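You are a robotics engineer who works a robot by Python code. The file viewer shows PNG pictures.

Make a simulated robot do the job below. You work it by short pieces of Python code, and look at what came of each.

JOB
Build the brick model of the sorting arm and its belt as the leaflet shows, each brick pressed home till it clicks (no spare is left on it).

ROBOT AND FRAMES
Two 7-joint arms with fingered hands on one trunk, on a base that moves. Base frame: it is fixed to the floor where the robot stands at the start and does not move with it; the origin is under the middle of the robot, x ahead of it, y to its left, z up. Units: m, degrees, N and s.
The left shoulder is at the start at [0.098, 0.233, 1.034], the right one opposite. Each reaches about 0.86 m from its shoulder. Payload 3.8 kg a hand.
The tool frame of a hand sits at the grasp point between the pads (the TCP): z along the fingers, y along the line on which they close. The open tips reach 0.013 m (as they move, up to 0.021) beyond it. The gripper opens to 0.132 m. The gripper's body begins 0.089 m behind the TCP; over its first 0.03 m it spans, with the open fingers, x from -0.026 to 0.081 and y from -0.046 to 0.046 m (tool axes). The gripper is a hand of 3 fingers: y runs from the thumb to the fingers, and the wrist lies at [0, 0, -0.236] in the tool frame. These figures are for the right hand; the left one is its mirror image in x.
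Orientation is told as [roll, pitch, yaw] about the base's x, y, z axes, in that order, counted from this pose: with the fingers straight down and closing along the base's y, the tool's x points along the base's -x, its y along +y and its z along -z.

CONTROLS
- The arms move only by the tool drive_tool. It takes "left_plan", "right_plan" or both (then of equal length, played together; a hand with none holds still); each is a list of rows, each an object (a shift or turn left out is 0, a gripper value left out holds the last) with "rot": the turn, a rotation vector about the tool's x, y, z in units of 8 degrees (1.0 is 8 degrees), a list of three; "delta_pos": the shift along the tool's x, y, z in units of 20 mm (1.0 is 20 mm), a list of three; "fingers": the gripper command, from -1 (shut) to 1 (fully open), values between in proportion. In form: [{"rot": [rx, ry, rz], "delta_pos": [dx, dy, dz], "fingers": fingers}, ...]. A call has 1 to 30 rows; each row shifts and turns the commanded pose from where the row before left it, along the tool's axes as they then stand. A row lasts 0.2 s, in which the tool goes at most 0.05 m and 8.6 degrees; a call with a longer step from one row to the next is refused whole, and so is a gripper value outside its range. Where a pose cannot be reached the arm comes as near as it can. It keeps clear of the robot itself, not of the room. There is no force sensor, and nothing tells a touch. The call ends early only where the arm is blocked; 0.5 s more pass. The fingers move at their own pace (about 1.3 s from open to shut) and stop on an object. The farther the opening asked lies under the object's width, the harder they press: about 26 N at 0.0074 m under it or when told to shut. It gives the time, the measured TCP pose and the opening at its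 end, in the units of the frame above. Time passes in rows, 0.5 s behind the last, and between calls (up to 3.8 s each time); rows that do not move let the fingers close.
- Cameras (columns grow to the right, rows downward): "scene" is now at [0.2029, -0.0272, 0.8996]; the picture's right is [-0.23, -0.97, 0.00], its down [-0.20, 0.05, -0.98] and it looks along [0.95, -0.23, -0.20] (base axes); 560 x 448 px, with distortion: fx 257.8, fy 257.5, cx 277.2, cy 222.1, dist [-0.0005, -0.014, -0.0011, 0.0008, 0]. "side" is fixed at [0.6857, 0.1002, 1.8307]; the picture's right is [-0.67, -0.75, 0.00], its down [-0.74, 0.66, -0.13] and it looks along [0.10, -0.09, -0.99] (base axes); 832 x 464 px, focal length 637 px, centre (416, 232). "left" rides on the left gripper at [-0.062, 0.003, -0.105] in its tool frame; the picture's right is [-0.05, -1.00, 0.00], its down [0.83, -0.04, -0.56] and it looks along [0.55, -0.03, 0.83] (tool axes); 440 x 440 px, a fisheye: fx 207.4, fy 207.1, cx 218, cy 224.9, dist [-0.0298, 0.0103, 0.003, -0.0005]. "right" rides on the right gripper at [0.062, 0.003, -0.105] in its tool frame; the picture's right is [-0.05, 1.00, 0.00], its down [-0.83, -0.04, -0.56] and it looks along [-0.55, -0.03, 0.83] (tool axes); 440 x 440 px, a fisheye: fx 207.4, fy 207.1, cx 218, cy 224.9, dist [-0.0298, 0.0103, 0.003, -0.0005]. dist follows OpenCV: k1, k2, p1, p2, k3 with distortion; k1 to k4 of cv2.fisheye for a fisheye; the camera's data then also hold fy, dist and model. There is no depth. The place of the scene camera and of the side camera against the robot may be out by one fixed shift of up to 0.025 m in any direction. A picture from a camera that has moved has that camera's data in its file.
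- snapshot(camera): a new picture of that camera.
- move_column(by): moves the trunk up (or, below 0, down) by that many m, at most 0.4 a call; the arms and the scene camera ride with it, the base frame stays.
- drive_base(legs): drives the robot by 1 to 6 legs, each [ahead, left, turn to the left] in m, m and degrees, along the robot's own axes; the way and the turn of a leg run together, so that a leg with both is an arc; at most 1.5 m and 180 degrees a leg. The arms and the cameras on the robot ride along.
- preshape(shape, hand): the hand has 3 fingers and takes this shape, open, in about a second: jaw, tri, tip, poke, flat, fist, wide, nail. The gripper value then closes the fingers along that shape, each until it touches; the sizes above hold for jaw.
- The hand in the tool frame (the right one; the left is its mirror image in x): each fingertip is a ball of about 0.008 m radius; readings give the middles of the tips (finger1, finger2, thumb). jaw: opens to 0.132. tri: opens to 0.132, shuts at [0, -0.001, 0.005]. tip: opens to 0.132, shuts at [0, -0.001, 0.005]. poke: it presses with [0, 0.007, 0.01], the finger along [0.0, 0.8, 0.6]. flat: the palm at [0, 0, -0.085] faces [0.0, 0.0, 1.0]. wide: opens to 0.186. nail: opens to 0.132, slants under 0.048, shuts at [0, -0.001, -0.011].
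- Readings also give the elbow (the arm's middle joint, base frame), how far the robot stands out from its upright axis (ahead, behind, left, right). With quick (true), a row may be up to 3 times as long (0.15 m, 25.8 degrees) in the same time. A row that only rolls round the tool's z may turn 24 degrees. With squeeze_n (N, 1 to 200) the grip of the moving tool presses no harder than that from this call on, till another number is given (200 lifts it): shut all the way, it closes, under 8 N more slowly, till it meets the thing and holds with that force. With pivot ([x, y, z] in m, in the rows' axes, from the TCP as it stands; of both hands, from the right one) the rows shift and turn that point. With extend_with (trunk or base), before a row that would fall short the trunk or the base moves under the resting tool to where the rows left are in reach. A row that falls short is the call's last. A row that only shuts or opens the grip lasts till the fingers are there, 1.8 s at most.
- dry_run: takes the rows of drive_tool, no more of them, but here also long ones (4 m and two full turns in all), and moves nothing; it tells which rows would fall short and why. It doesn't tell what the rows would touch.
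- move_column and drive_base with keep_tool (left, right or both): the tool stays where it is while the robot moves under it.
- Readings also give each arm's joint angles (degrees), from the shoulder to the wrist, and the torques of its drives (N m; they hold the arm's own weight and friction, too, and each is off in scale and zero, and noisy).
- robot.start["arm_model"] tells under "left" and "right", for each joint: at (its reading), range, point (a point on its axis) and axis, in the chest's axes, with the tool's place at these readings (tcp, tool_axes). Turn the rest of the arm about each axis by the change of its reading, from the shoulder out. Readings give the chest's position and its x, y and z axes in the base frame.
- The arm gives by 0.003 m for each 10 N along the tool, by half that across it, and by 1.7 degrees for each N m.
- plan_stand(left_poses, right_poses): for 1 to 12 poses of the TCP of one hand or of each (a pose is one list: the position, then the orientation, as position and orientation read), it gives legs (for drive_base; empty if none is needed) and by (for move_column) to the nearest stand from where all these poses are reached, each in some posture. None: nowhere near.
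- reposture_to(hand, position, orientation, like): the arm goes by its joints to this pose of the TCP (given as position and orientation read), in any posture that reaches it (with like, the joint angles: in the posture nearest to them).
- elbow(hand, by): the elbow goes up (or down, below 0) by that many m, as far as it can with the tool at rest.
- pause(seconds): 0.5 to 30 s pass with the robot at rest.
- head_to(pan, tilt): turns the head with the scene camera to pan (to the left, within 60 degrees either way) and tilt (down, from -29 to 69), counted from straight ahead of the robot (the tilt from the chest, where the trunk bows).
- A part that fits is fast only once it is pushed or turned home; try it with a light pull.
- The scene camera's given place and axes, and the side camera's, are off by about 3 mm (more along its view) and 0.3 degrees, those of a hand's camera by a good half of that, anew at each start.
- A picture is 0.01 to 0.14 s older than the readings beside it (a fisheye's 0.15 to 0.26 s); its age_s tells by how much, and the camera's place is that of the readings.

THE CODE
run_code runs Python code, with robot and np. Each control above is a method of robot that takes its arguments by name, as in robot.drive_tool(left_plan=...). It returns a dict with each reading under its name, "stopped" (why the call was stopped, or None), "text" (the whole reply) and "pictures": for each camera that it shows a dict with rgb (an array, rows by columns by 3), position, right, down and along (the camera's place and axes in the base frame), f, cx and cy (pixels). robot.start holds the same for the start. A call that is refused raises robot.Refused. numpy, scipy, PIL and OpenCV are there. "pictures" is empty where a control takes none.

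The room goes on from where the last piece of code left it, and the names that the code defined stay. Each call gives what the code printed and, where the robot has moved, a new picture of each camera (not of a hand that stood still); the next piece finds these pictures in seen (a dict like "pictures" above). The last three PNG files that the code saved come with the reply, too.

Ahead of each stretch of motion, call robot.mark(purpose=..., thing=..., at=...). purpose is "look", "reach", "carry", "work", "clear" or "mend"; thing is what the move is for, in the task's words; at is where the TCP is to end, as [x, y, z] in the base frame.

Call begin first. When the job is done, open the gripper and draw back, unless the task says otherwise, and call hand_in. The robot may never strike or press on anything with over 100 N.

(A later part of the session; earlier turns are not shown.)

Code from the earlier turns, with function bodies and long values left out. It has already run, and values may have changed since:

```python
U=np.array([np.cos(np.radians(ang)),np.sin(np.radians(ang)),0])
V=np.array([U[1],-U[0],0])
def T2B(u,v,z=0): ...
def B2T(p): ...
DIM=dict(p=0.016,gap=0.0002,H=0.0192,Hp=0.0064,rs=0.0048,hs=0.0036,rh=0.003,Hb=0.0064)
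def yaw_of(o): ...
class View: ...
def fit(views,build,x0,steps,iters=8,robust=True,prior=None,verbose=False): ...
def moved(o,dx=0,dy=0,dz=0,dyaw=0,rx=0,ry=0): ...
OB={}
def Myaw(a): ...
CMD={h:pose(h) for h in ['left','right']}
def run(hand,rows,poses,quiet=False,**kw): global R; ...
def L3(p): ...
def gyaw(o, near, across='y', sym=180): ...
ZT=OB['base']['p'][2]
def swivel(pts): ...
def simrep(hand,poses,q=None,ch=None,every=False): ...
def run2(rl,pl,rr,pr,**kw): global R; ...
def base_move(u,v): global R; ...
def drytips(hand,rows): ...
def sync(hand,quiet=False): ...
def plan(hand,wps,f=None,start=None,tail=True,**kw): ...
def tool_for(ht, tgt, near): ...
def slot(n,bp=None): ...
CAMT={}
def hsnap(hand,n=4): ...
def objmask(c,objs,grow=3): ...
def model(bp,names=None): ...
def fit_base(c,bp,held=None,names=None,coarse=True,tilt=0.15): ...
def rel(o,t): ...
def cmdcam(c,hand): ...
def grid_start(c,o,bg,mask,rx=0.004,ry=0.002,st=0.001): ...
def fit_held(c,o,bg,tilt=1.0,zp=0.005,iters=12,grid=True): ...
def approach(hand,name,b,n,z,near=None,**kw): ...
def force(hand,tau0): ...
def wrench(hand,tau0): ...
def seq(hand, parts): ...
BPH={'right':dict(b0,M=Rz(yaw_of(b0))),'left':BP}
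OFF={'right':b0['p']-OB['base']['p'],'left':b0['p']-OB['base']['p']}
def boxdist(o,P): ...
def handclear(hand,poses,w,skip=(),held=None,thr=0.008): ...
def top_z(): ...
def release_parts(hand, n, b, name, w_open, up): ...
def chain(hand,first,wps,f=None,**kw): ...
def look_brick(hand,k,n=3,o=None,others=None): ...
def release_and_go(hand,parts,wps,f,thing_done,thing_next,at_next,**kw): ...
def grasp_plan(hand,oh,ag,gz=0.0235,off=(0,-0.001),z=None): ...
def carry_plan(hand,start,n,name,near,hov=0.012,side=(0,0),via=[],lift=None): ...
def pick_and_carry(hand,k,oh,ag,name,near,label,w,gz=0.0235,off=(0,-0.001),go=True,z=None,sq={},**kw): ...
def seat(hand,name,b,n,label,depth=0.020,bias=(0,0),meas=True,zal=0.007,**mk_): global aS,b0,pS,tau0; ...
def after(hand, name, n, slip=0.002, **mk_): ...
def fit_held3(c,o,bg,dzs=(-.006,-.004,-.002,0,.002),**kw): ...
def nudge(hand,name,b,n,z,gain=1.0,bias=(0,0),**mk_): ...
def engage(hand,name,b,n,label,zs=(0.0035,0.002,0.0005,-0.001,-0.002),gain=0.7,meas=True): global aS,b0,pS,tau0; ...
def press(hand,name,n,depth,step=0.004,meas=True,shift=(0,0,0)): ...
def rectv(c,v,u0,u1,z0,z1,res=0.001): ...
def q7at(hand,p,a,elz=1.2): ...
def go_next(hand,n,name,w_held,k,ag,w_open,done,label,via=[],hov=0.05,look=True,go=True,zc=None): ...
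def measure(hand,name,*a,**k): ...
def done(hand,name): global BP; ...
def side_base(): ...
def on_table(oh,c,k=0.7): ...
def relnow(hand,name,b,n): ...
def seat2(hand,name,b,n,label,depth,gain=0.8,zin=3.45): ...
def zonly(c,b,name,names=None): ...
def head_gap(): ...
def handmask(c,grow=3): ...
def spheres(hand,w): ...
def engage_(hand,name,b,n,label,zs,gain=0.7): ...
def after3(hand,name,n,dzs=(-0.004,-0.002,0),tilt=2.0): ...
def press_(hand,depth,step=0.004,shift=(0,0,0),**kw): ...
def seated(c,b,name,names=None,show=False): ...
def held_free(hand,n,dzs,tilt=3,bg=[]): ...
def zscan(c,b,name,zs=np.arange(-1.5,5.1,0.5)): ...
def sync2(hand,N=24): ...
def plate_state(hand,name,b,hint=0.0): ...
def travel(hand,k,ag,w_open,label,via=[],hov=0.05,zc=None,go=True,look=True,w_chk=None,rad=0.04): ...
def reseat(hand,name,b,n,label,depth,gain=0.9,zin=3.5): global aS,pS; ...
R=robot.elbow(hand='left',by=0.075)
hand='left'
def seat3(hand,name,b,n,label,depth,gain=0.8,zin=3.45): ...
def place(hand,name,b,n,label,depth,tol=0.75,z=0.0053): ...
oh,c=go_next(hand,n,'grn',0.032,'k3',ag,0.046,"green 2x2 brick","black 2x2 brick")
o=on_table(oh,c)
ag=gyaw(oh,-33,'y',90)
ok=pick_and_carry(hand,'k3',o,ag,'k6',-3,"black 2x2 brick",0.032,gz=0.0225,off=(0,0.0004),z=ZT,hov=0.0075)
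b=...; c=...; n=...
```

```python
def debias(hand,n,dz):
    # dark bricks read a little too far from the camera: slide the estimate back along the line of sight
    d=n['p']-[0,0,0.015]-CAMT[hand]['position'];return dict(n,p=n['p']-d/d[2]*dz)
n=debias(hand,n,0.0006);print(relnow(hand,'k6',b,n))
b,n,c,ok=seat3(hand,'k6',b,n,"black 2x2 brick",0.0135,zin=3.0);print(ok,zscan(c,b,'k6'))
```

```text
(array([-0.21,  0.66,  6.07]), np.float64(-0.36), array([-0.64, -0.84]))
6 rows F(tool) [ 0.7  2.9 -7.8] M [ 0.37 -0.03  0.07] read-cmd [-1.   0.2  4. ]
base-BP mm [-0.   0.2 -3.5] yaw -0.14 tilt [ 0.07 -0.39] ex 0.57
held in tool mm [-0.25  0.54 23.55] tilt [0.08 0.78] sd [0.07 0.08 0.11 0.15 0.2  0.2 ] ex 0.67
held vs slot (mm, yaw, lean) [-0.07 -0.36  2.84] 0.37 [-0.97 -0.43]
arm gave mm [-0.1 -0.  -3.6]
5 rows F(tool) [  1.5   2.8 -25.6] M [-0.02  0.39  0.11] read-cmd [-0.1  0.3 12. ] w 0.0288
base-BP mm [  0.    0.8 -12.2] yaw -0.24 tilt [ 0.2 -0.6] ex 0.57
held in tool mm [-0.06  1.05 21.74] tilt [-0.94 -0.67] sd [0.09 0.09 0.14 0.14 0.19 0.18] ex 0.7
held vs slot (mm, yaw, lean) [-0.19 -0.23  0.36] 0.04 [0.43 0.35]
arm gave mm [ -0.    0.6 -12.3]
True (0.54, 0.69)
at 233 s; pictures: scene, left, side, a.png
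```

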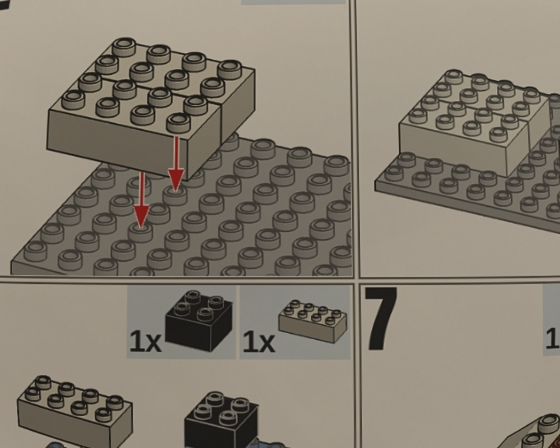

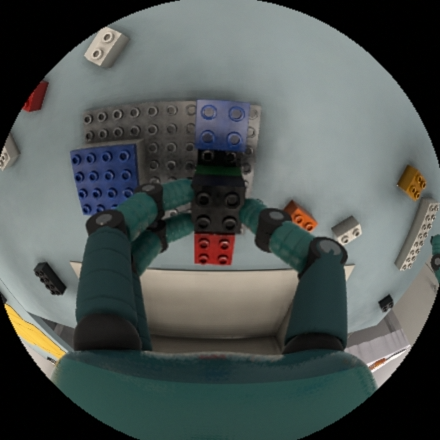

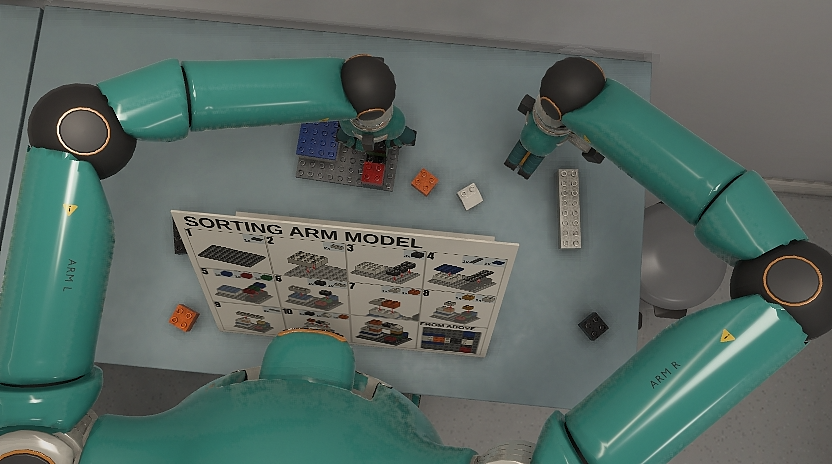

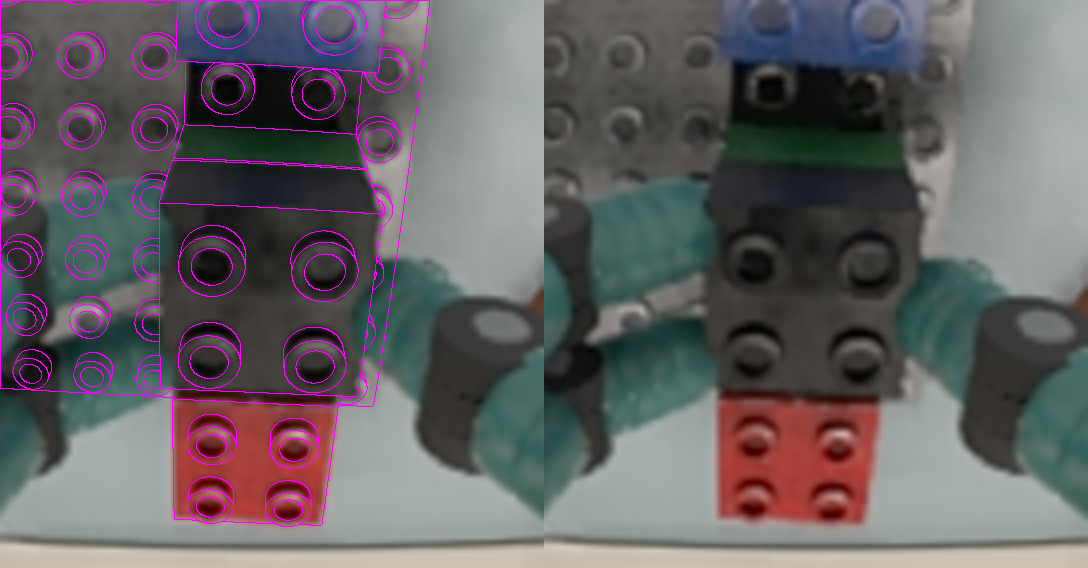

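```python
done(hand,'k6');ag=gyaw(OB['wA'],23,'y',180);print(ag)
oh,c=go_next(hand,n,'k6',0.032,'wA',ag,0.046,"black 2x2 brick","white 2x4 brick")
```

```text
22.686066574734298
left 17 rows; min clear [143. 140. 165.] end [213. 194. 243.] max e 0.0 end elbow [0.8587 0.2307 1.2148] swivel 31 q [ 107.   55. -108.   80.  -72.   62.  -27.] margin [ 53.  48.  39.  57.  91.  47. 145.]
  hand clear mm: {'k6': np.float64(6.7)}
left T [0.7078 0.4526 0.8492] yaw 22.4 err mm [-1.4  0.8  0.7] rot err [-0.2  -0.1   0.28] w 0.0469 stopped None
  q [108.0, 56.0, -109.4, 81.4, -72.0, 61.9, -26.7] elbow [0.8574 0.2321 1.2197] clear [0.213 0.195 0.242] chest [0.6144, 0.3413, 1.1539] t 237.6
  tips [[-0.0119, 0.0308, 0.0052], [0.0123, 0.0306, 0.0052], [0.0004, -0.032, 0.0044]] tau [17.36, 5.5, 6.17, -1.55, 0.04, 0.04, 0.04]
wA seen-expected mm [-1.  -0.9 -1. ] dyaw -0.06 ex [0.83] z 0.7975
at 238 s; pictures: scene, left, side, a.png
```

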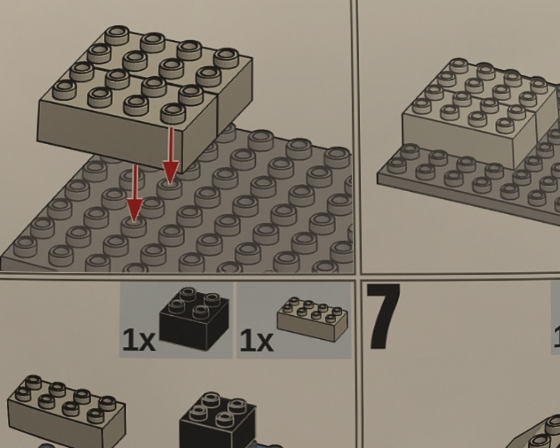

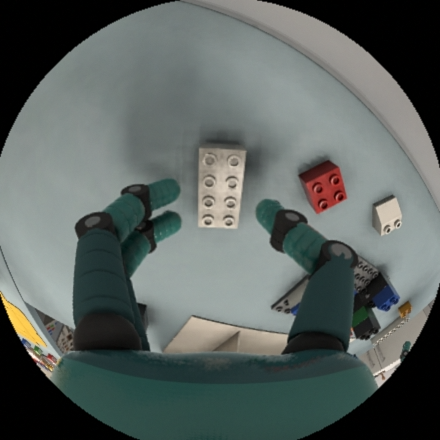

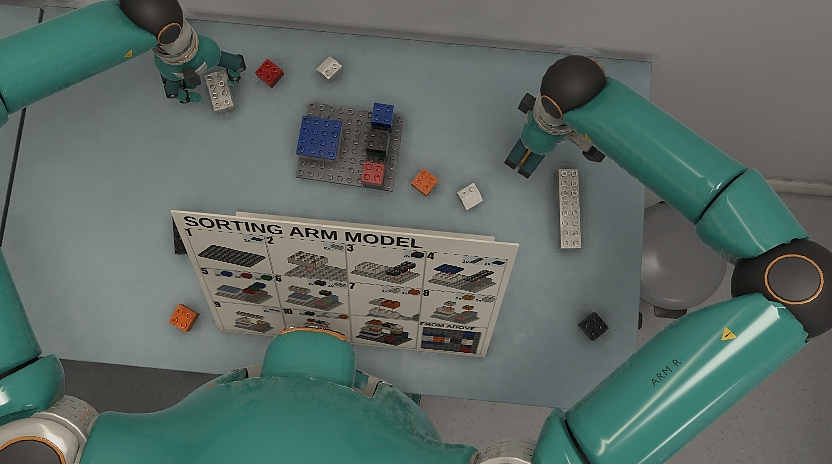

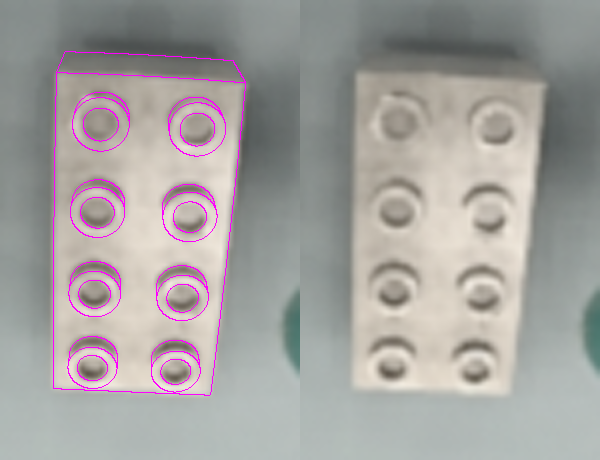

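```python
o=on_table(oh,c);ag=gyaw(oh,23,'y',180)
ok=pick_and_carry(hand,'wA',o,ag,'w6',87,"white 2x4 brick",0.032,gz=0.0232,off=(0,0.0004),z=ZT,hov=0.008,lift=ZT+0.078)
if ok: b,n,c=measure(hand,'w6',BPH[hand])
```

```text
hand clear mm: {}
left 19 rows; min clear [186. 150. 171.] end [186. 150. 171.] max e 0.0 end elbow [0.7525 0.2601 1.2556] swivel 39 q [ 120.   38. -115.   91.  -69.   56.   63.] margin [ 50.  61.  32.  52.  91.  51. 109.]
  hand clear mm: {'bp': np.float64(4.0)}
width 0.0294
left T [0.5328 0.3865 0.8596] yaw 86.6 err mm [-1.1  0.1 -0.5] rot err [-0.1  -0.1   0.19] w 0.0286 stopped None
  q [119.0, 37.8, -114.5, 90.8, -68.7, 55.8, 62.5] elbow [0.7517 0.2562 1.2559] clear [0.187 0.149 0.169] chest [0.6118, 0.3429, 1.1558] t 243.0
  tips [[-0.0125, 0.0213, 0.0042], [0.0124, 0.0202, 0.0047], [0.0003, -0.0223, 0.0035]] tau [16.61, 4.54, 5.4, -1.41, -0.09, -0.05, 0.09]
base-BP mm [ 0.3 -1.3  0. ] yaw 0.29 tilt [-0.29  0.  ] ex 0.58
held in tool mm [ 0.65 -0.62 23.51] tilt [-0.15  0.72] sd [0.04 0.04 0.05 0.04 0.1  0.06] ex 0.77
held vs slot (mm, yaw, lean) [-0.12  0.24  6.76] -0.92 [-0.38 -0.54]
at 243 s; pictures: scene, left, side, a.png
```

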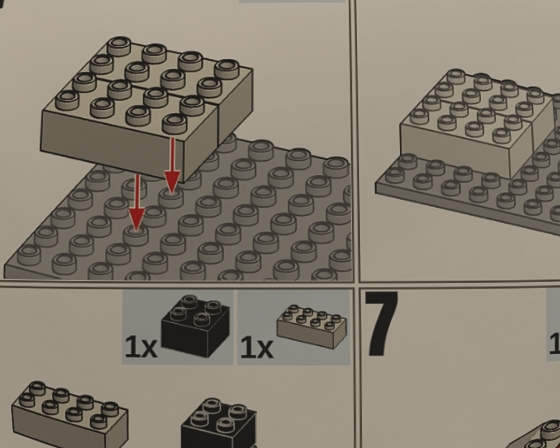

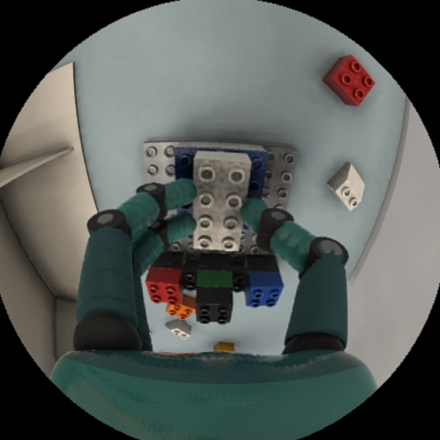

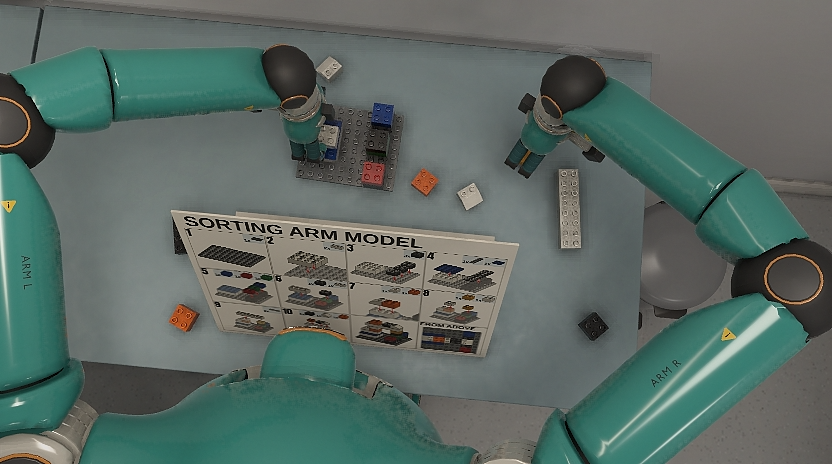

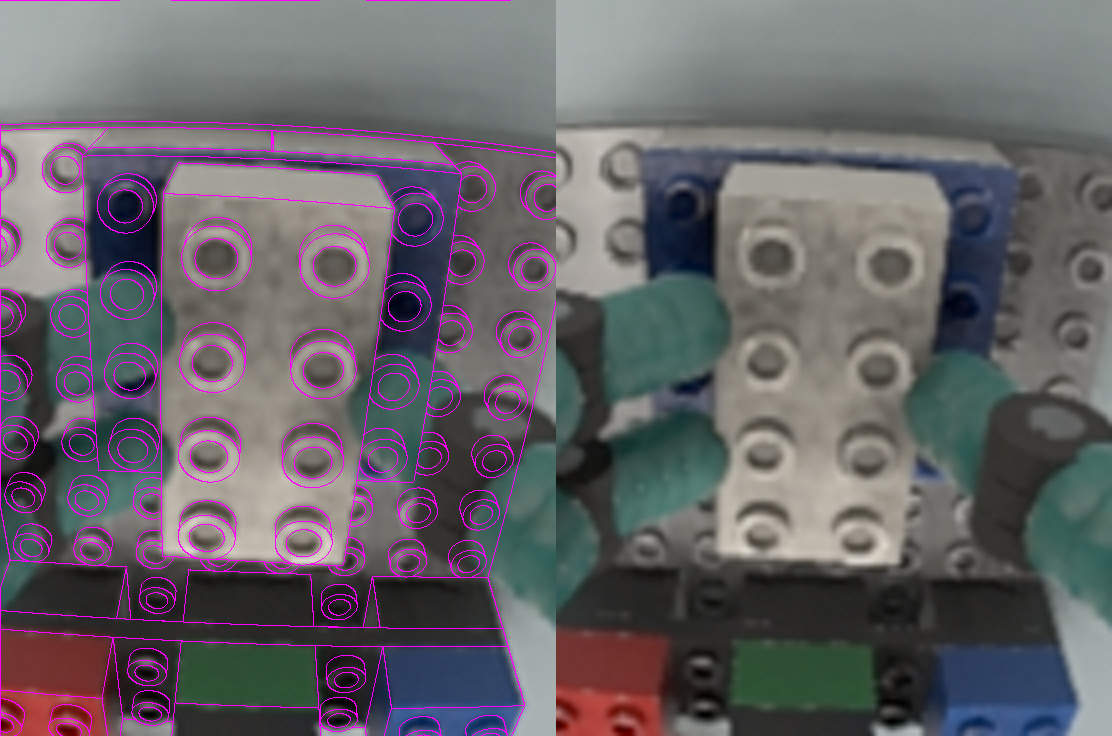

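```python
for k in ['red','grn','blu','k6']: print(k,zscan(c,b,k),seated(c,b,k))
b,n,c,ok=seat3(hand,'w6',b,n,"white 2x4 brick",0.0185);print(ok,zscan(c,b,'w6'),seated(c,b,'w6'))
```

```text
red (-0.04, 0.49) z 0.09 corners [-0.08  0.15  0.26  0.03] ex 0.55
grn (-2.74, 0.62) z 0.87 corners [0.5  1.7  1.24 0.05] ex 0.41
blu (0.09, 0.83) z 0.06 corners [ 0.15  0.1  -0.02  0.02] ex 0.84
k6 (0.03, 0.77) z -0.06 corners [ 0.15 -0.27 -0.27  0.15] ex 0.77
6 rows F(tool) [ 1.3  1.9 -9.1] M [ 0.25 -0.38 -0.01] read-cmd [-1.9  0.2  3.1]
base-BP mm [ 0.2 -0.9 -3.4] yaw 0.44 tilt [-0.37 -0.08] ex 0.59
held in tool mm [ 0.56 -0.36 23.13] tilt [0.16 0.19] sd [0.04 0.04 0.05 0.04 0.1  0.06] ex 0.79
held vs slot (mm, yaw, lean) [0.01 0.21 3.2 ] -0.32 [-0.18 -0.01]
arm gave mm [-0.   0.4 -3.4]
6 rows F(tool) [ -4.2   3.7 -33.7] M [ 0.25  0.09 -0.02] read-cmd [ 0.3 -1.3 15.8] w 0.0304
base-BP mm [ -0.3  -0.  -15.6] yaw 0.40 tilt [-0.19 -0.36] ex 0.6
held in tool mm [ 0.35  0.37 20.51] tilt [0.07 0.  ] sd [0.04 0.04 0.04 0.04 0.11 0.05] ex 0.77
held vs slot (mm, yaw, lean) [0.02 0.25 0.  ] -0.21 [-0.3  -0.16]
arm gave mm [ -0.5   1.3 -15.6]
True (-0.05, 0.73) z 0.03 corners [ 0.01  0.34  0.05 -0.27] ex 0.75
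at 246 s; pictures: scene, left, side, a.png
```

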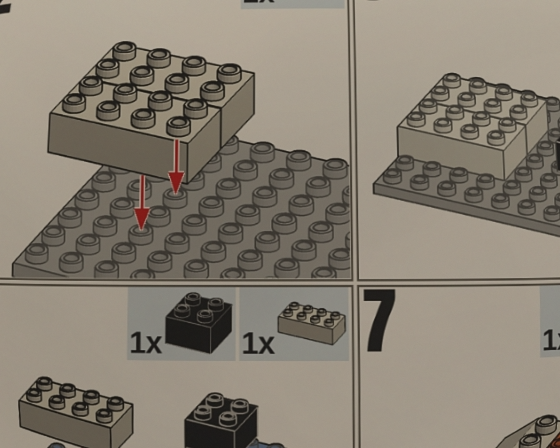

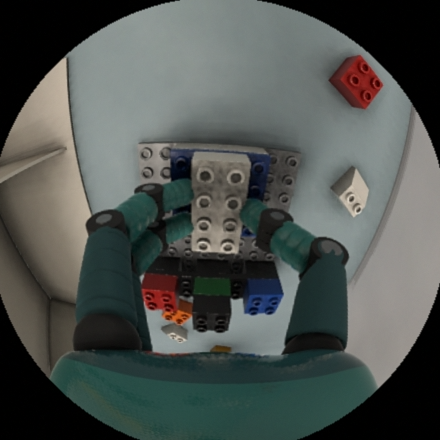

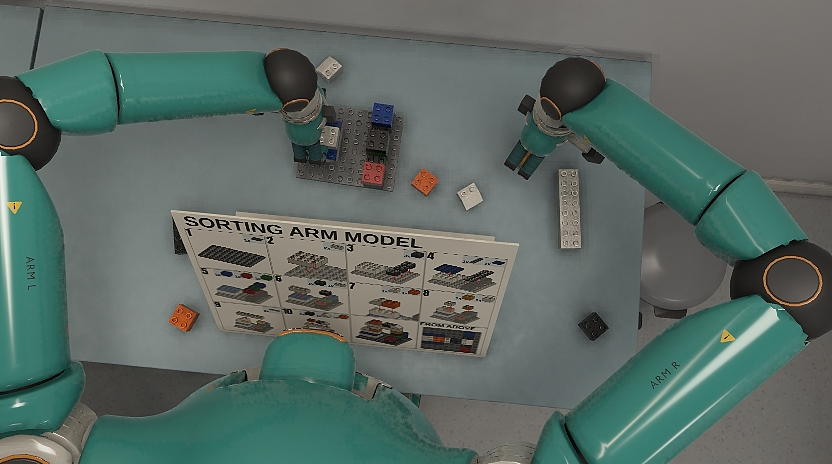

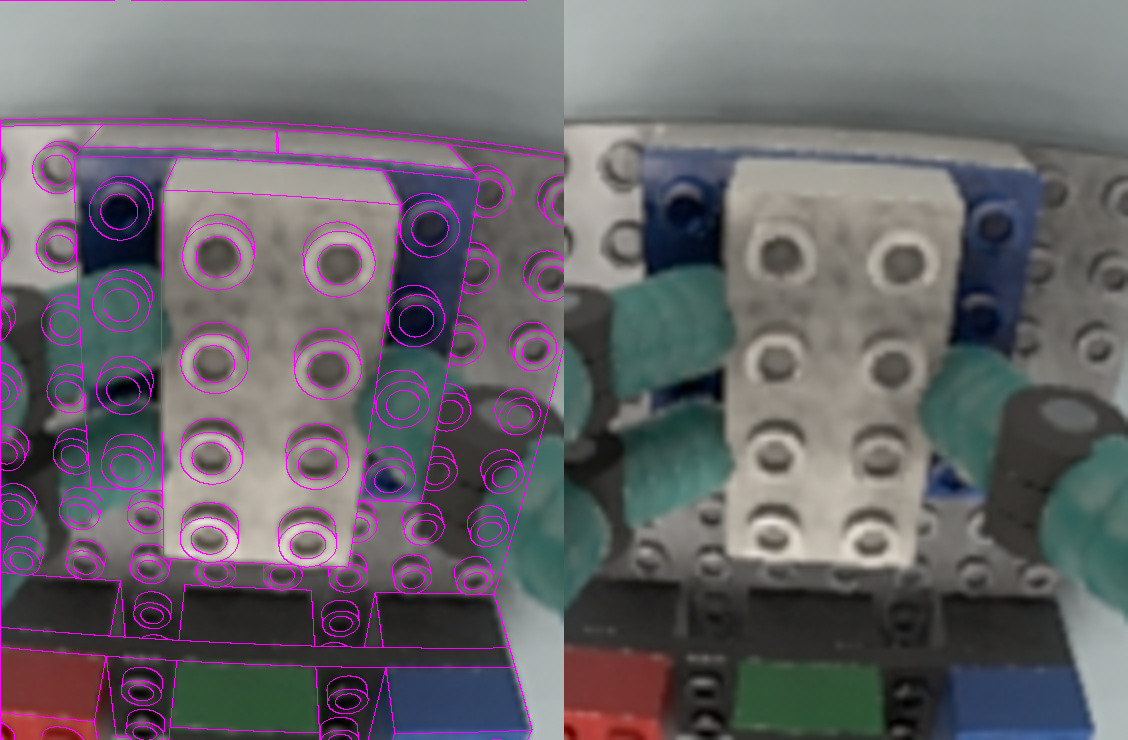

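```python
done(hand,'w6')
o=OB['slA'];print(B2T(o['p']),'low dir (T)',np.round([o['M'][:,0]@U,o['M'][:,0]@V],2),'slot x dir (T)',np.round([slot('s7')['M'][:,0]@U,slot('s7')['M'][:,0]@V],2))
for near in (51,-129):
    ag=gyaw(o,near,'y',180);M=Myaw(ag);n_=dict(o,p=np.array([0,0,0.0165]),M=M.T@o['M']);p,a=tool_for(n_,slot('s7',BPH[hand]),0)
    print('ag',round(ag,1),'place yaw',round(a,1),'slope x in tool',np.round(n_['M'][:,0],2));handclear(hand,[(o['p']+[0,0,z],M) for z in (0.05,0.017)],0.048,skip=['slA'],thr=0.02)
    go_next(hand,n,'w6',0.032,'slA',ag,0.046,"white 2x4 brick","white slope brick",go=False)
```

```text
[0.5363 0.5139 0.7985] low dir (T) [0.77 0.64] slot x dir (T) [1.   0.05]
ag 50.6 place yaw 87.1 slope x in tool [-1. -0.  0.]
  hand clear mm: {'base': np.float64(18.9), 'wall': np.float64(7.7)}
left 14 rows; min clear [105. 117. 171.] end [105. 117. 296.] max e 0.0 end elbow [0.6895 0.2712 1.1692] swivel 30 q [ 107.   23. -105.   44.  -65.   71.   -1.] margin [ 49.  46.  32.  42.  94.  42. 108.]
  hand clear mm: {'w6': np.float64(6.8), 'wall': np.float64(9.4)}
NOT RUN
ag -129.4 place yaw -92.9 slope x in tool [1. 0. 0.]
  hand clear mm: {'wall': np.float64(5.4)}
left 36 rows; min clear [ 79.  91. 171.] end [ 79.  91. 296.] max e 0.1 end elbow [0.7029 0.2695 1.129 ] swivel 4 q [  97.   23.  -79.   44.  -90.   81. -172.] margin [49. 46. 32. 42. 74. 33.  0.]
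  hand clear mm: {'w6': np.float64(6.8), 'wall': np.float64(7.6)}
NOT RUN
at 246 s; pictures: none, as the robot has not moved
```

```python
ag=gyaw(OB['slA'],51,'y',180)
oh,c=go_next(hand,n,'w6',0.032,'slA',ag,0.044,"white 2x4 brick","white slope brick",hov=0.047)
```

```text
left 14 rows; min clear [103. 116. 171.] end [103. 116. 296.] max e 0.0 end elbow [0.6889 0.2712 1.1672] swivel 30 q [ 106.   23. -105.   44.  -65.   71.   -1.] margin [ 49.  46.  32.  42.  94.  42. 108.]
  hand clear mm: {'w6': np.float64(6.9), 'wall': np.float64(9.4)}
left T [0.5338 0.5114 0.8462] yaw 50.6 err mm [-0.6  0.7  0.7] rot err [ 0.1  -0.1  -0.03] w 0.044 stopped None
  q [106.5, 24.0, -103.7, 46.1, -66.4, 70.6, 0.0] elbow [0.694  0.2731 1.1692] clear [0.107 0.12  0.294] chest [0.6135, 0.3421, 1.1559] t 250.1
  tips [[-0.0116, 0.0302, 0.0042], [0.0121, 0.0306, 0.0052], [-0.0009, -0.0313, 0.0038]] tau [19.33, 6.25, 4.06, -2.7, -0.01, -0.09, 0.05]
slA seen-expected mm [-1.1 -0.3 -2.4] dyaw 0.48 ex [0.81] z 0.7961
at 250 s; pictures: scene, left, side, a.png
```

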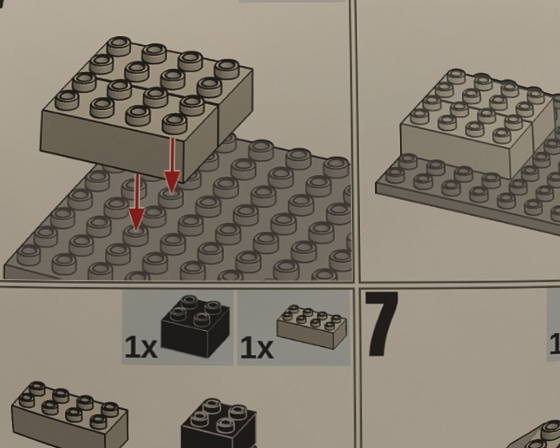

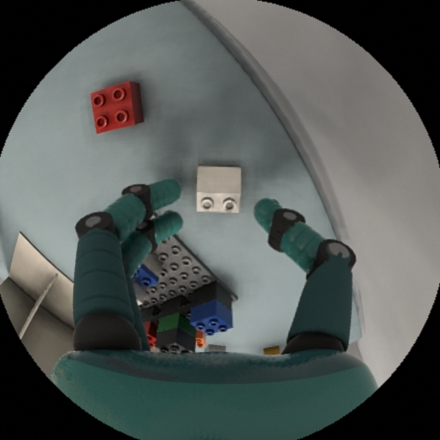

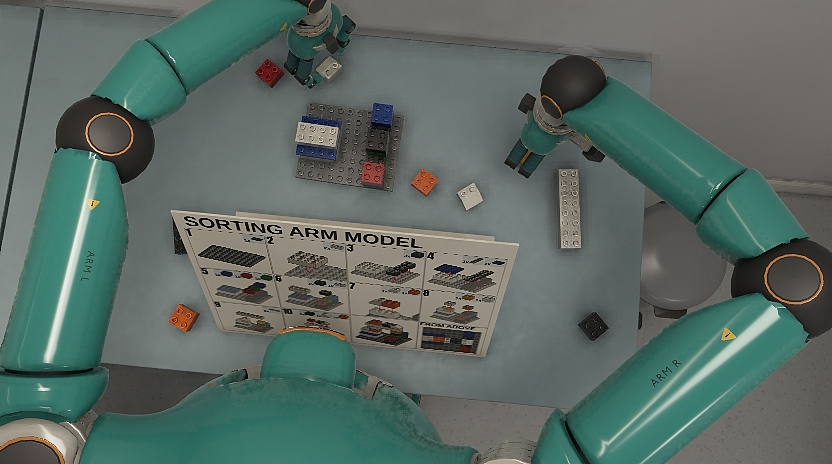

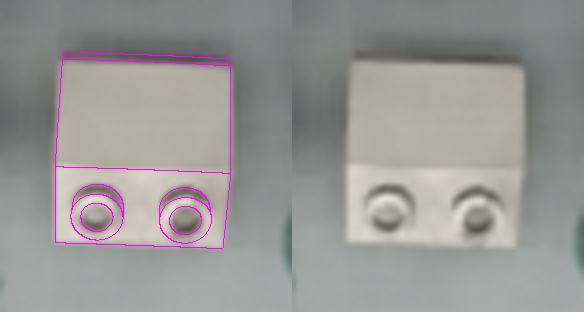

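```python
c=hsnap(hand,6);fm=handmask(c,3)
for lip in (0.003,0.004,0.0048,0.0056,0.0064):
    DIM['lip']=lip;v=View(c,[oh],mask=fm);x,s_,ex=fit([v],lambda x:[moved(oh,*x)],[0,0,0,0],[.0004,.0004,.0004,.7],iters=15);o1=moved(oh,*x)
    print(lip,np.round(np.array(x)*[1e3,1e3,1e3,1],2),ex,np.sum(v.res([o1])[0]**2))
DIM['lip']=0.0045
_=look_brick(hand,'redA');b1,s1,e1=fit_base(c,BPH[hand]);print(np.round((b1['p']-BPH[hand]['p'])*1000,1),b1['p'][2],e1)
print(R['left_position'][2]-CMD[hand][0][2])
```

```text
0.003 [-0.29  0.   -0.48  0.28] [0.78] 415218.83432908356
0.004 [-0.14 -0.01 -0.25  0.17] [0.8] 375722.9493520723
0.0048 [0.07 0.01 0.16 0.18] [0.82] 337225.34594563534
0.0056 [0.34 0.05 0.64 0.41] [0.84] 310943.35212382
0.0064 [0.65 0.08 1.18 0.47] [0.84] 295016.01539704634
redA seen-expected mm [-0.8 -0.8 -0.9] dyaw 0.00 ex [0.78] z 0.7976
[0.6 0.5 0.6] 0.7982633470452757 0.71
0.0006999999999998119
at 250 s; pictures: a.png
```

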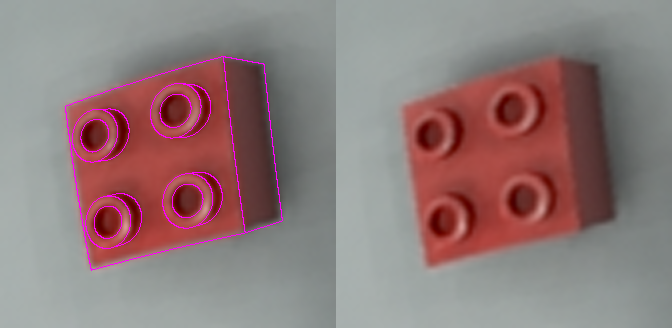

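```python
res=[]
for lip in (0.0064,0.0072,0.008):
    DIM['lip']=lip;v=View(c,[oh],mask=fm);x,s_,ex=fit([v],lambda x:[moved(oh,*x)],[0,0,0,0],[.0004,.0004,.0004,.7],iters=15);o1=moved(oh,*x);res.append(o1)
    print(lip,np.round(np.array(x)*[1e3,1e3,1e3,1],2),ex,np.sum(v.res([o1])[0]**2))
DIM['lip']=0.0064;oh=res[0]
o=on_table(oh,c,0.4);ag=gyaw(oh,51,'y',180)
ok=pick_and_carry(hand,'slA',o,ag,'s7',87,"white slope brick",0.032,gz=0.0158,off=(-0.0022,0.0),z=ZT,hov=0.0085,lift=ZT+0.092)
if ok: b,n,c=measure(hand,'s7',BPH[hand],tilt=2.0)
```

```text
0.0064 [0.65 0.08 1.18 0.47] [0.84] 295016.01539704634
0.0072 [0.79 0.08 1.33 0.51] [0.84] 303350.6091379296
0.008 [1.06 0.1  1.78 0.38] [0.83] 327672.4666057237
  hand clear mm: {'wall': np.float64(10.0)}
left 16 rows; min clear [ 85.  98. 172.] end [194. 155. 172.] max e 0.0 end elbow [0.7694 0.2558 1.258 ] swivel 36 q [ 118.   41. -112.   92.  -70.   58.   62.] margin [ 51.  44.  35.  40.  94.  43. 110.]
  hand clear mm: {'w6': np.float64(4.5), 'wall': np.float64(11.6)}
width 0.0275
left T [0.5464 0.3877 0.8719] yaw 87.1 err mm [-0.7  0.4 -0.5] rot err [-0.2   0.   -0.02] w 0.0275 stopped None
  q [119.7, 40.8, -113.7, 92.4, -68.7, 57.3, 61.9] elbow [0.764  0.2552 1.2612] clear [0.195 0.155 0.171] chest [0.6121, 0.3422, 1.1547] t 255.1
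  tips [[-0.0126, 0.0217, 0.0054], [0.0117, 0.0214, 0.0049], [0.0005, -0.0199, 0.0037]] tau [16.61, 4.38, 5.45, -2.47, -0.01, -0.05, 0.03]
base-BP mm [ 0.8  0.2 -0.7] yaw -0.09 tilt [-0.46 -0.11] ex 0.63
held in tool mm [-2.1   0.99 15.1 ] tilt [-0.01  2.05] sd [0.04 0.04 0.07 0.11 0.15 0.13] ex 0.79
held vs slot (mm, yaw, lean) [-0.37  1.25  8.7 ] 1.31 [0.43 1.84]
at 255 s; pictures: scene, left, side, a.png
```

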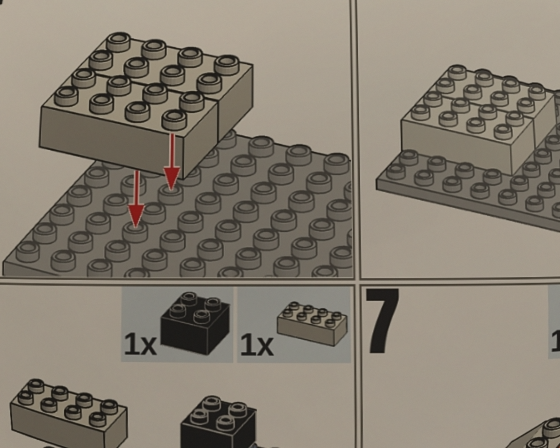

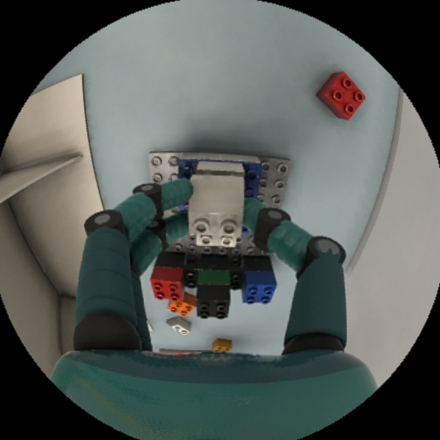

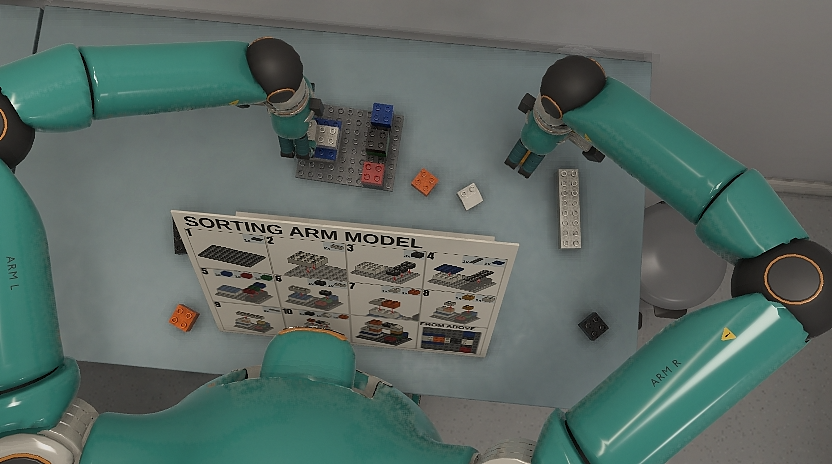

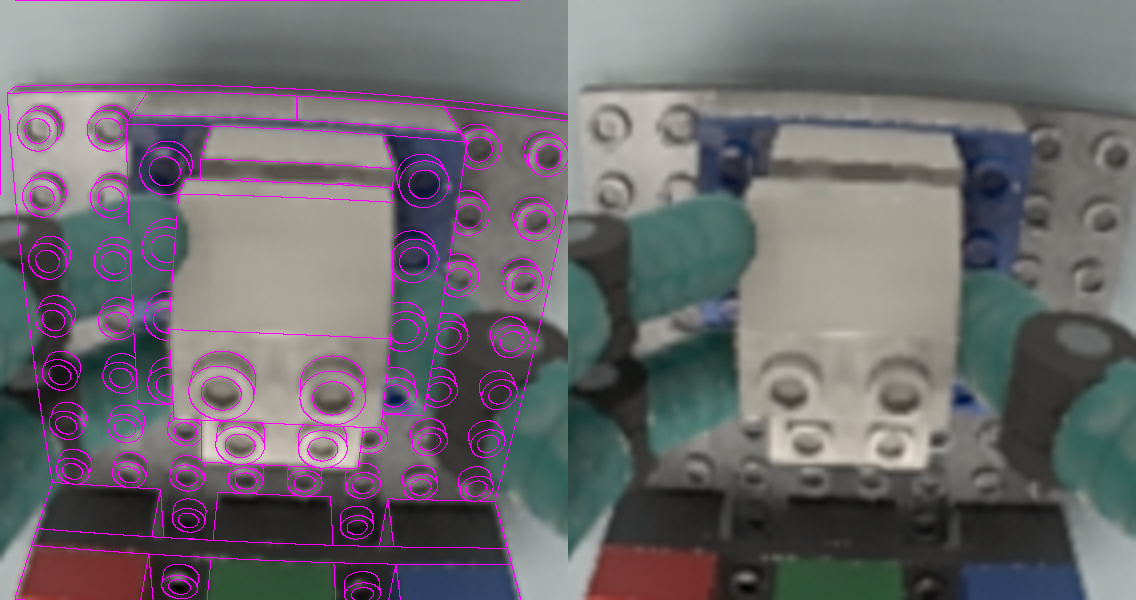

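```python
b,n,c,ok=place(hand,'s7',b,n,"white slope brick",0.0135,z=0.0056)
```

```text
step [-0.39  1.22 -3.1 ] 3 rows
base-BP mm [ 0.1  0.3 -0.4] yaw -0.32 tilt [-0.42 -0.04] ex 0.64
held in tool mm [-1.94  1.03 15.52] tilt [0.37 1.81] sd [0.05 0.05 0.08 0.11 0.16 0.15] ex 0.81
held vs slot (mm, yaw, lean) [ 0.22 -0.27  4.99] 0.12 [0.01 1.58]
5 rows F(tool) [ 0.2  1.5 -5.9] M [ 0.21 -0.06  0.02] read-cmd [-1.8  0.   4.2]
base-BP mm [ 0.4  0.4 -3.5] yaw -0.22 tilt [-0.39 -0.2 ] ex 0.66
held in tool mm [-2.01  1.08 14.55] tilt [-0.49  0.45] sd [0.04 0.05 0.07 0.11 0.15 0.14] ex 0.83
held vs slot (mm, yaw, lean) [-0.03  0.1   3.44] -0.91 [0.92 0.34]
arm gave mm [ 0.2  0.1 -3.1]
5 rows F(tool) [ -4.    4.3 -25.8] M [0.42 0.16 0.01] read-cmd [-1.5  0.3 12.1] w 0.0304
base-BP mm [ -0.    1.1 -11.9] yaw -0.25 tilt [-0.35 -0.21] ex 0.66
held in tool mm [-2.52  1.63 13.11] tilt [ 0.27 -0.52] sd [0.05 0.05 0.06 0.09 0.12 0.15] ex 0.82
held vs slot (mm, yaw, lean) [ 0.3  -0.07  0.36] -0.76 [ 0.12 -0.57]
arm gave mm [ -0.2   0.8 -11.5]
ok True (-0.08, 0.8)
at 258 s; pictures: scene, left, side, a.png
```

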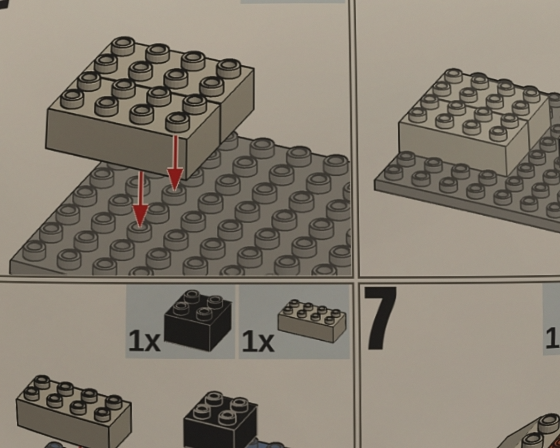

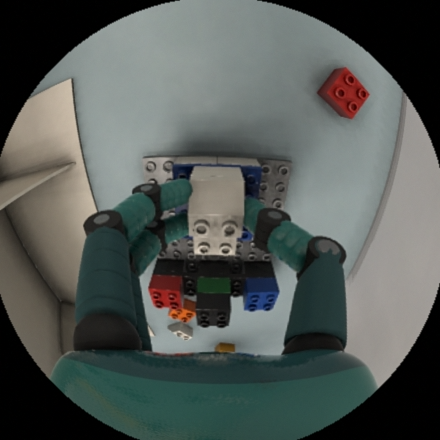

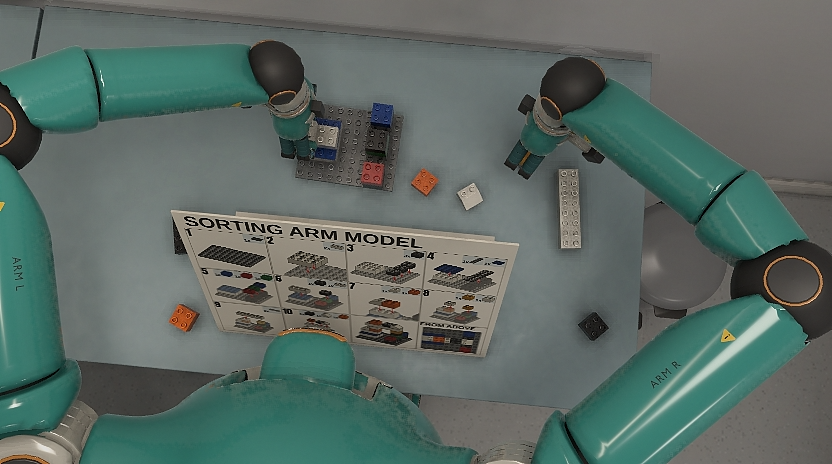

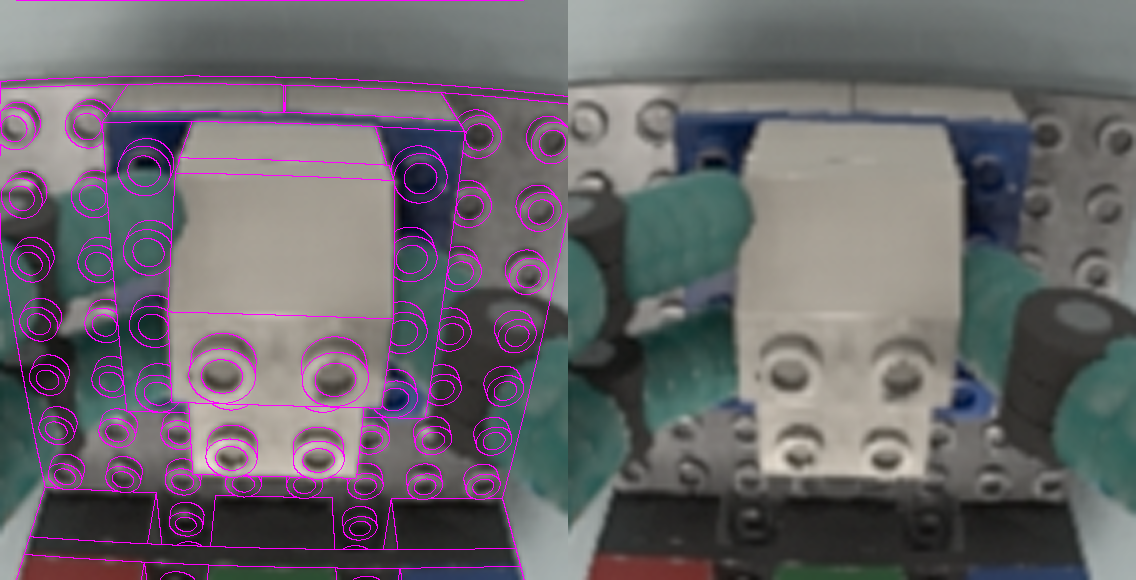

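```python
done(hand,'s7');bl=BPH['left']
parts,p0,a0=release_parts('left',n,None,'s7',0.046,0)
rows,poses=seq('left',parts)
zc=top_z()+0.03;PARK_L=T2B(0.79,0.33,0.95)
rl,pl_=plan('left',[(np.r_[p0[:2],zc+0.01],a0),(PARK_L,20)],rad=0.022,start=poses[-1])
ag=gyaw(OB['orA'],58,'y',90);o=moved(OB['orA'],*OFF['right'])
rr,pr=plan('right',[(o['p']+[0,0,0.08],ag),(o['p']+[0,0,0.05],ag)],rad=0.04,vmax=0.025)
rr=[{'delta_pos':[0,0,0],'rot':[0,0,0]}]*3+rr;pr=[CMD['right']]*3+pr
simrep('right',pr);handclear('right',pr,0.046);simrep('left',pl_);handclear('left',pl_,0.046)
m=max(len(pr),len(pl_));gap=min(np.linalg.norm(pr[min(i,len(pr)-1)][0]-pl_[min(i,len(pl_)-1)][0]) for i in range(m));print('hand gap',gap)
robot.mark(purpose="clear",thing="white slope brick",at=L3(poses[-1][0]));run('left',rows,poses,quiet=True)
robot.mark(purpose="reach",thing="orange 2x2 brick",at=L3(o['p']+[0,0,0.023]));run2(rl,pl_,rr,pr)
hand='right';oh,c=look_brick(hand,'orA')
bR,s1,e1=fit_base(c,BPH['right']);print('base',np.round((bR['p']-BPH['right']['p'])*1000,1),yaw_of(bR)-yaw_of(BPH['right']),e1,'L-R',np.round((bl['p']-BPH['right']['p'])*1000,1),yaw_of(bl)-yaw_of(BPH['right']))
```

```text
right 14 rows; min clear [177. 107. 119.] end [177. 107. 119.] max e 0.0 end elbow [0.1116 0.2417 1.2253] swivel 27 q [ 109.   52. -105.  108.  -86.   61.  108.] margin [58. 75. 42. 35. 78. 48. 64.]
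  hand clear mm: {}
left 14 rows; min clear [197. 158. 141.] end [287. 208. 173.] max e 0.0 end elbow [0.9648 0.1088 1.2863] swivel 26 q [ 123.   86. -114.  113.  -75.   69.  -26.] margin [ 47.  61.  33.  31.  89.  46. 112.]
  hand clear mm: {'s7': np.float64(5.4)}
hand gap 0.34756246963196
left T [0.7897 0.3295 0.9507] yaw 19.7 err mm [-0.6  0.1  0.7] rot err [0.2 0.1 0.3] w 0.0452 stopped None
  q [122.3, 86.2, -113.5, 113.7, -74.9, 69.1, -25.8] elbow [0.9665 0.1094 1.2839] clear [0.287 0.209 0.172] chest [0.6133, 0.3429, 1.156] t 263.0
  tips [[-0.0122, 0.0304, 0.005], [0.0129, 0.0316, 0.0056], [-0.0002, -0.032, 0.0048]] tau [11.16, 0.8, 6.61, -1.07, -0.09, -0.04, 0.03]
right T [0.3601 0.3341 0.8473] yaw 57.8 err mm [ 0.5  1.7 -1.2] rot err [ 0.3  -0.   -0.19] w 0.0455 stopped None
  q [109.1, 52.1, -104.3, 108.7, -86.4, 61.6, 108.9] elbow [0.1127 0.2418 1.2242] clear [0.177 0.106 0.116] chest [0.6133, 0.3429, 1.156] t 263.0
  tips [[0.0119, 0.0313, 0.0047], [-0.0122, 0.0312, 0.0052], [-0.0004, -0.0324, 0.0037]] tau [14.9, 4.76, 4.13, -0.1, -0.07, 0.14, 0.08]
orA seen-expected mm [ 0.6 -1.7  0.6] dyaw -0.33 ex [0.65] z 0.7991
base [1.5 1.4 1.8] 0.1913988983671402 0.8 L-R [-0.   2.5 -0.4] 0.28255170329975954
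at 263 s; pictures: scene, right, left, side, a.png
```

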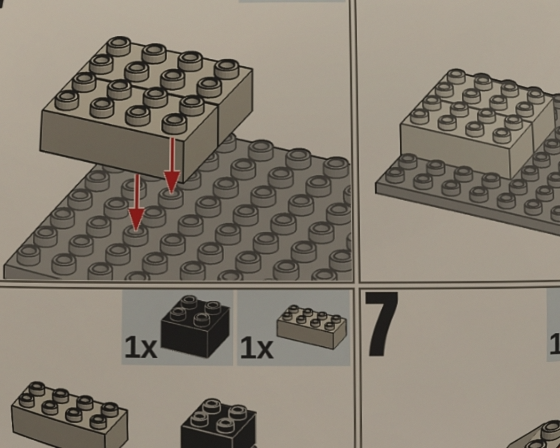

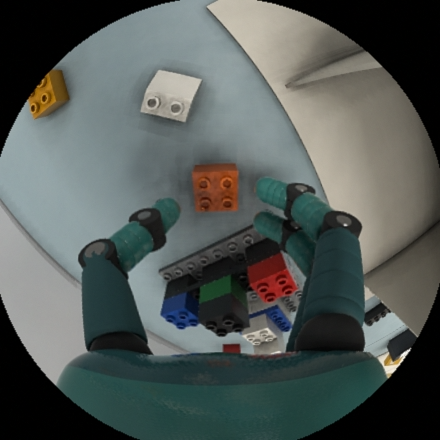

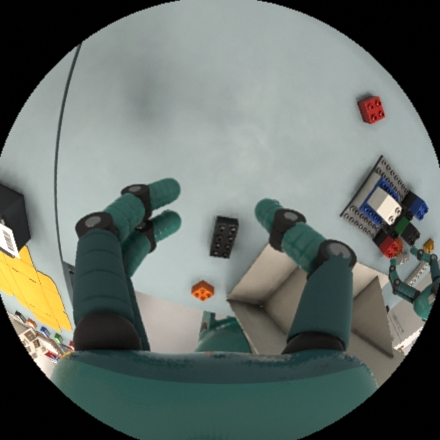

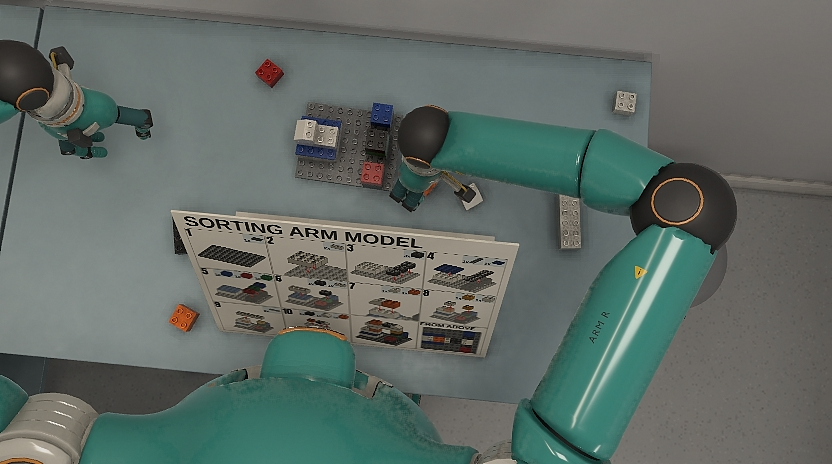

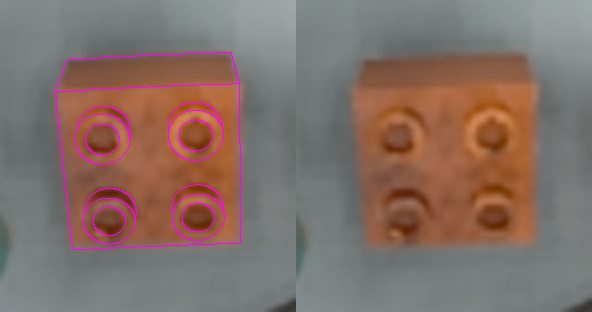

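```python
BPH['right']=moved(BPH['right'],0.0007,0.001,0.0008);BP=BPH['right']
o=on_table(oh,c);ag=gyaw(oh,58,'y',90)
ok=pick_and_carry(hand,'orA',o,ag,'o7',87,"orange 2x2 brick",0.032,gz=0.0225,off=(-0.0018,-0.001),z=ZT,hov=0.008,side=(0.004,0))
if ok: b,n,c=measure(hand,'o7',BPH[hand])
```

```text
hand clear mm: {}
right 17 rows; min clear [131.  96. 119.] end [131. 143. 171.] max e 0.0 end elbow [0.2511 0.2717 1.2079] swivel 22 q [112.  27. -96.  79. -77.  71.  75.] margin [55. 50. 41. 34. 75. 42. 63.]
  hand clear mm: {'w6': np.float64(4.0), 's7': np.float64(3.5)}
width 0.0278
right T [0.5125 0.3888 0.8805] yaw 86.3 err mm [ 2. -0.  1.] rot err [0.1  0.1  0.17] w 0.0277 stopped None
  q [111.7, 26.8, -95.8, 78.6, -77.1, 71.1, 75.7] elbow [0.2508 0.2745 1.2055] clear [0.13  0.142 0.171] chest [0.6135, 0.3427, 1.1556] t 268.1
  tips [[0.012, 0.0221, 0.0051], [-0.0113, 0.0224, 0.0045], [0.0004, -0.0206, 0.003]] tau [16.94, 4.58, 4.12, -0.69, -0.16, -0.05, 0.11]
base-BP mm [-0.7  1.6 -1.5] yaw 0.54 tilt [-0.01  0.04] ex 0.56
held in tool mm [-1.4  -0.12 21.12] tilt [1.04 1.76] sd [0.08 0.08 0.12 0.12 0.2  0.13] ex 0.72
held vs slot (mm, yaw, lean) [ 4.89  1.1  10.23] -0.38 [ 1.04 -1.73]
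at 268 s; pictures: scene, right, side, a.png
```

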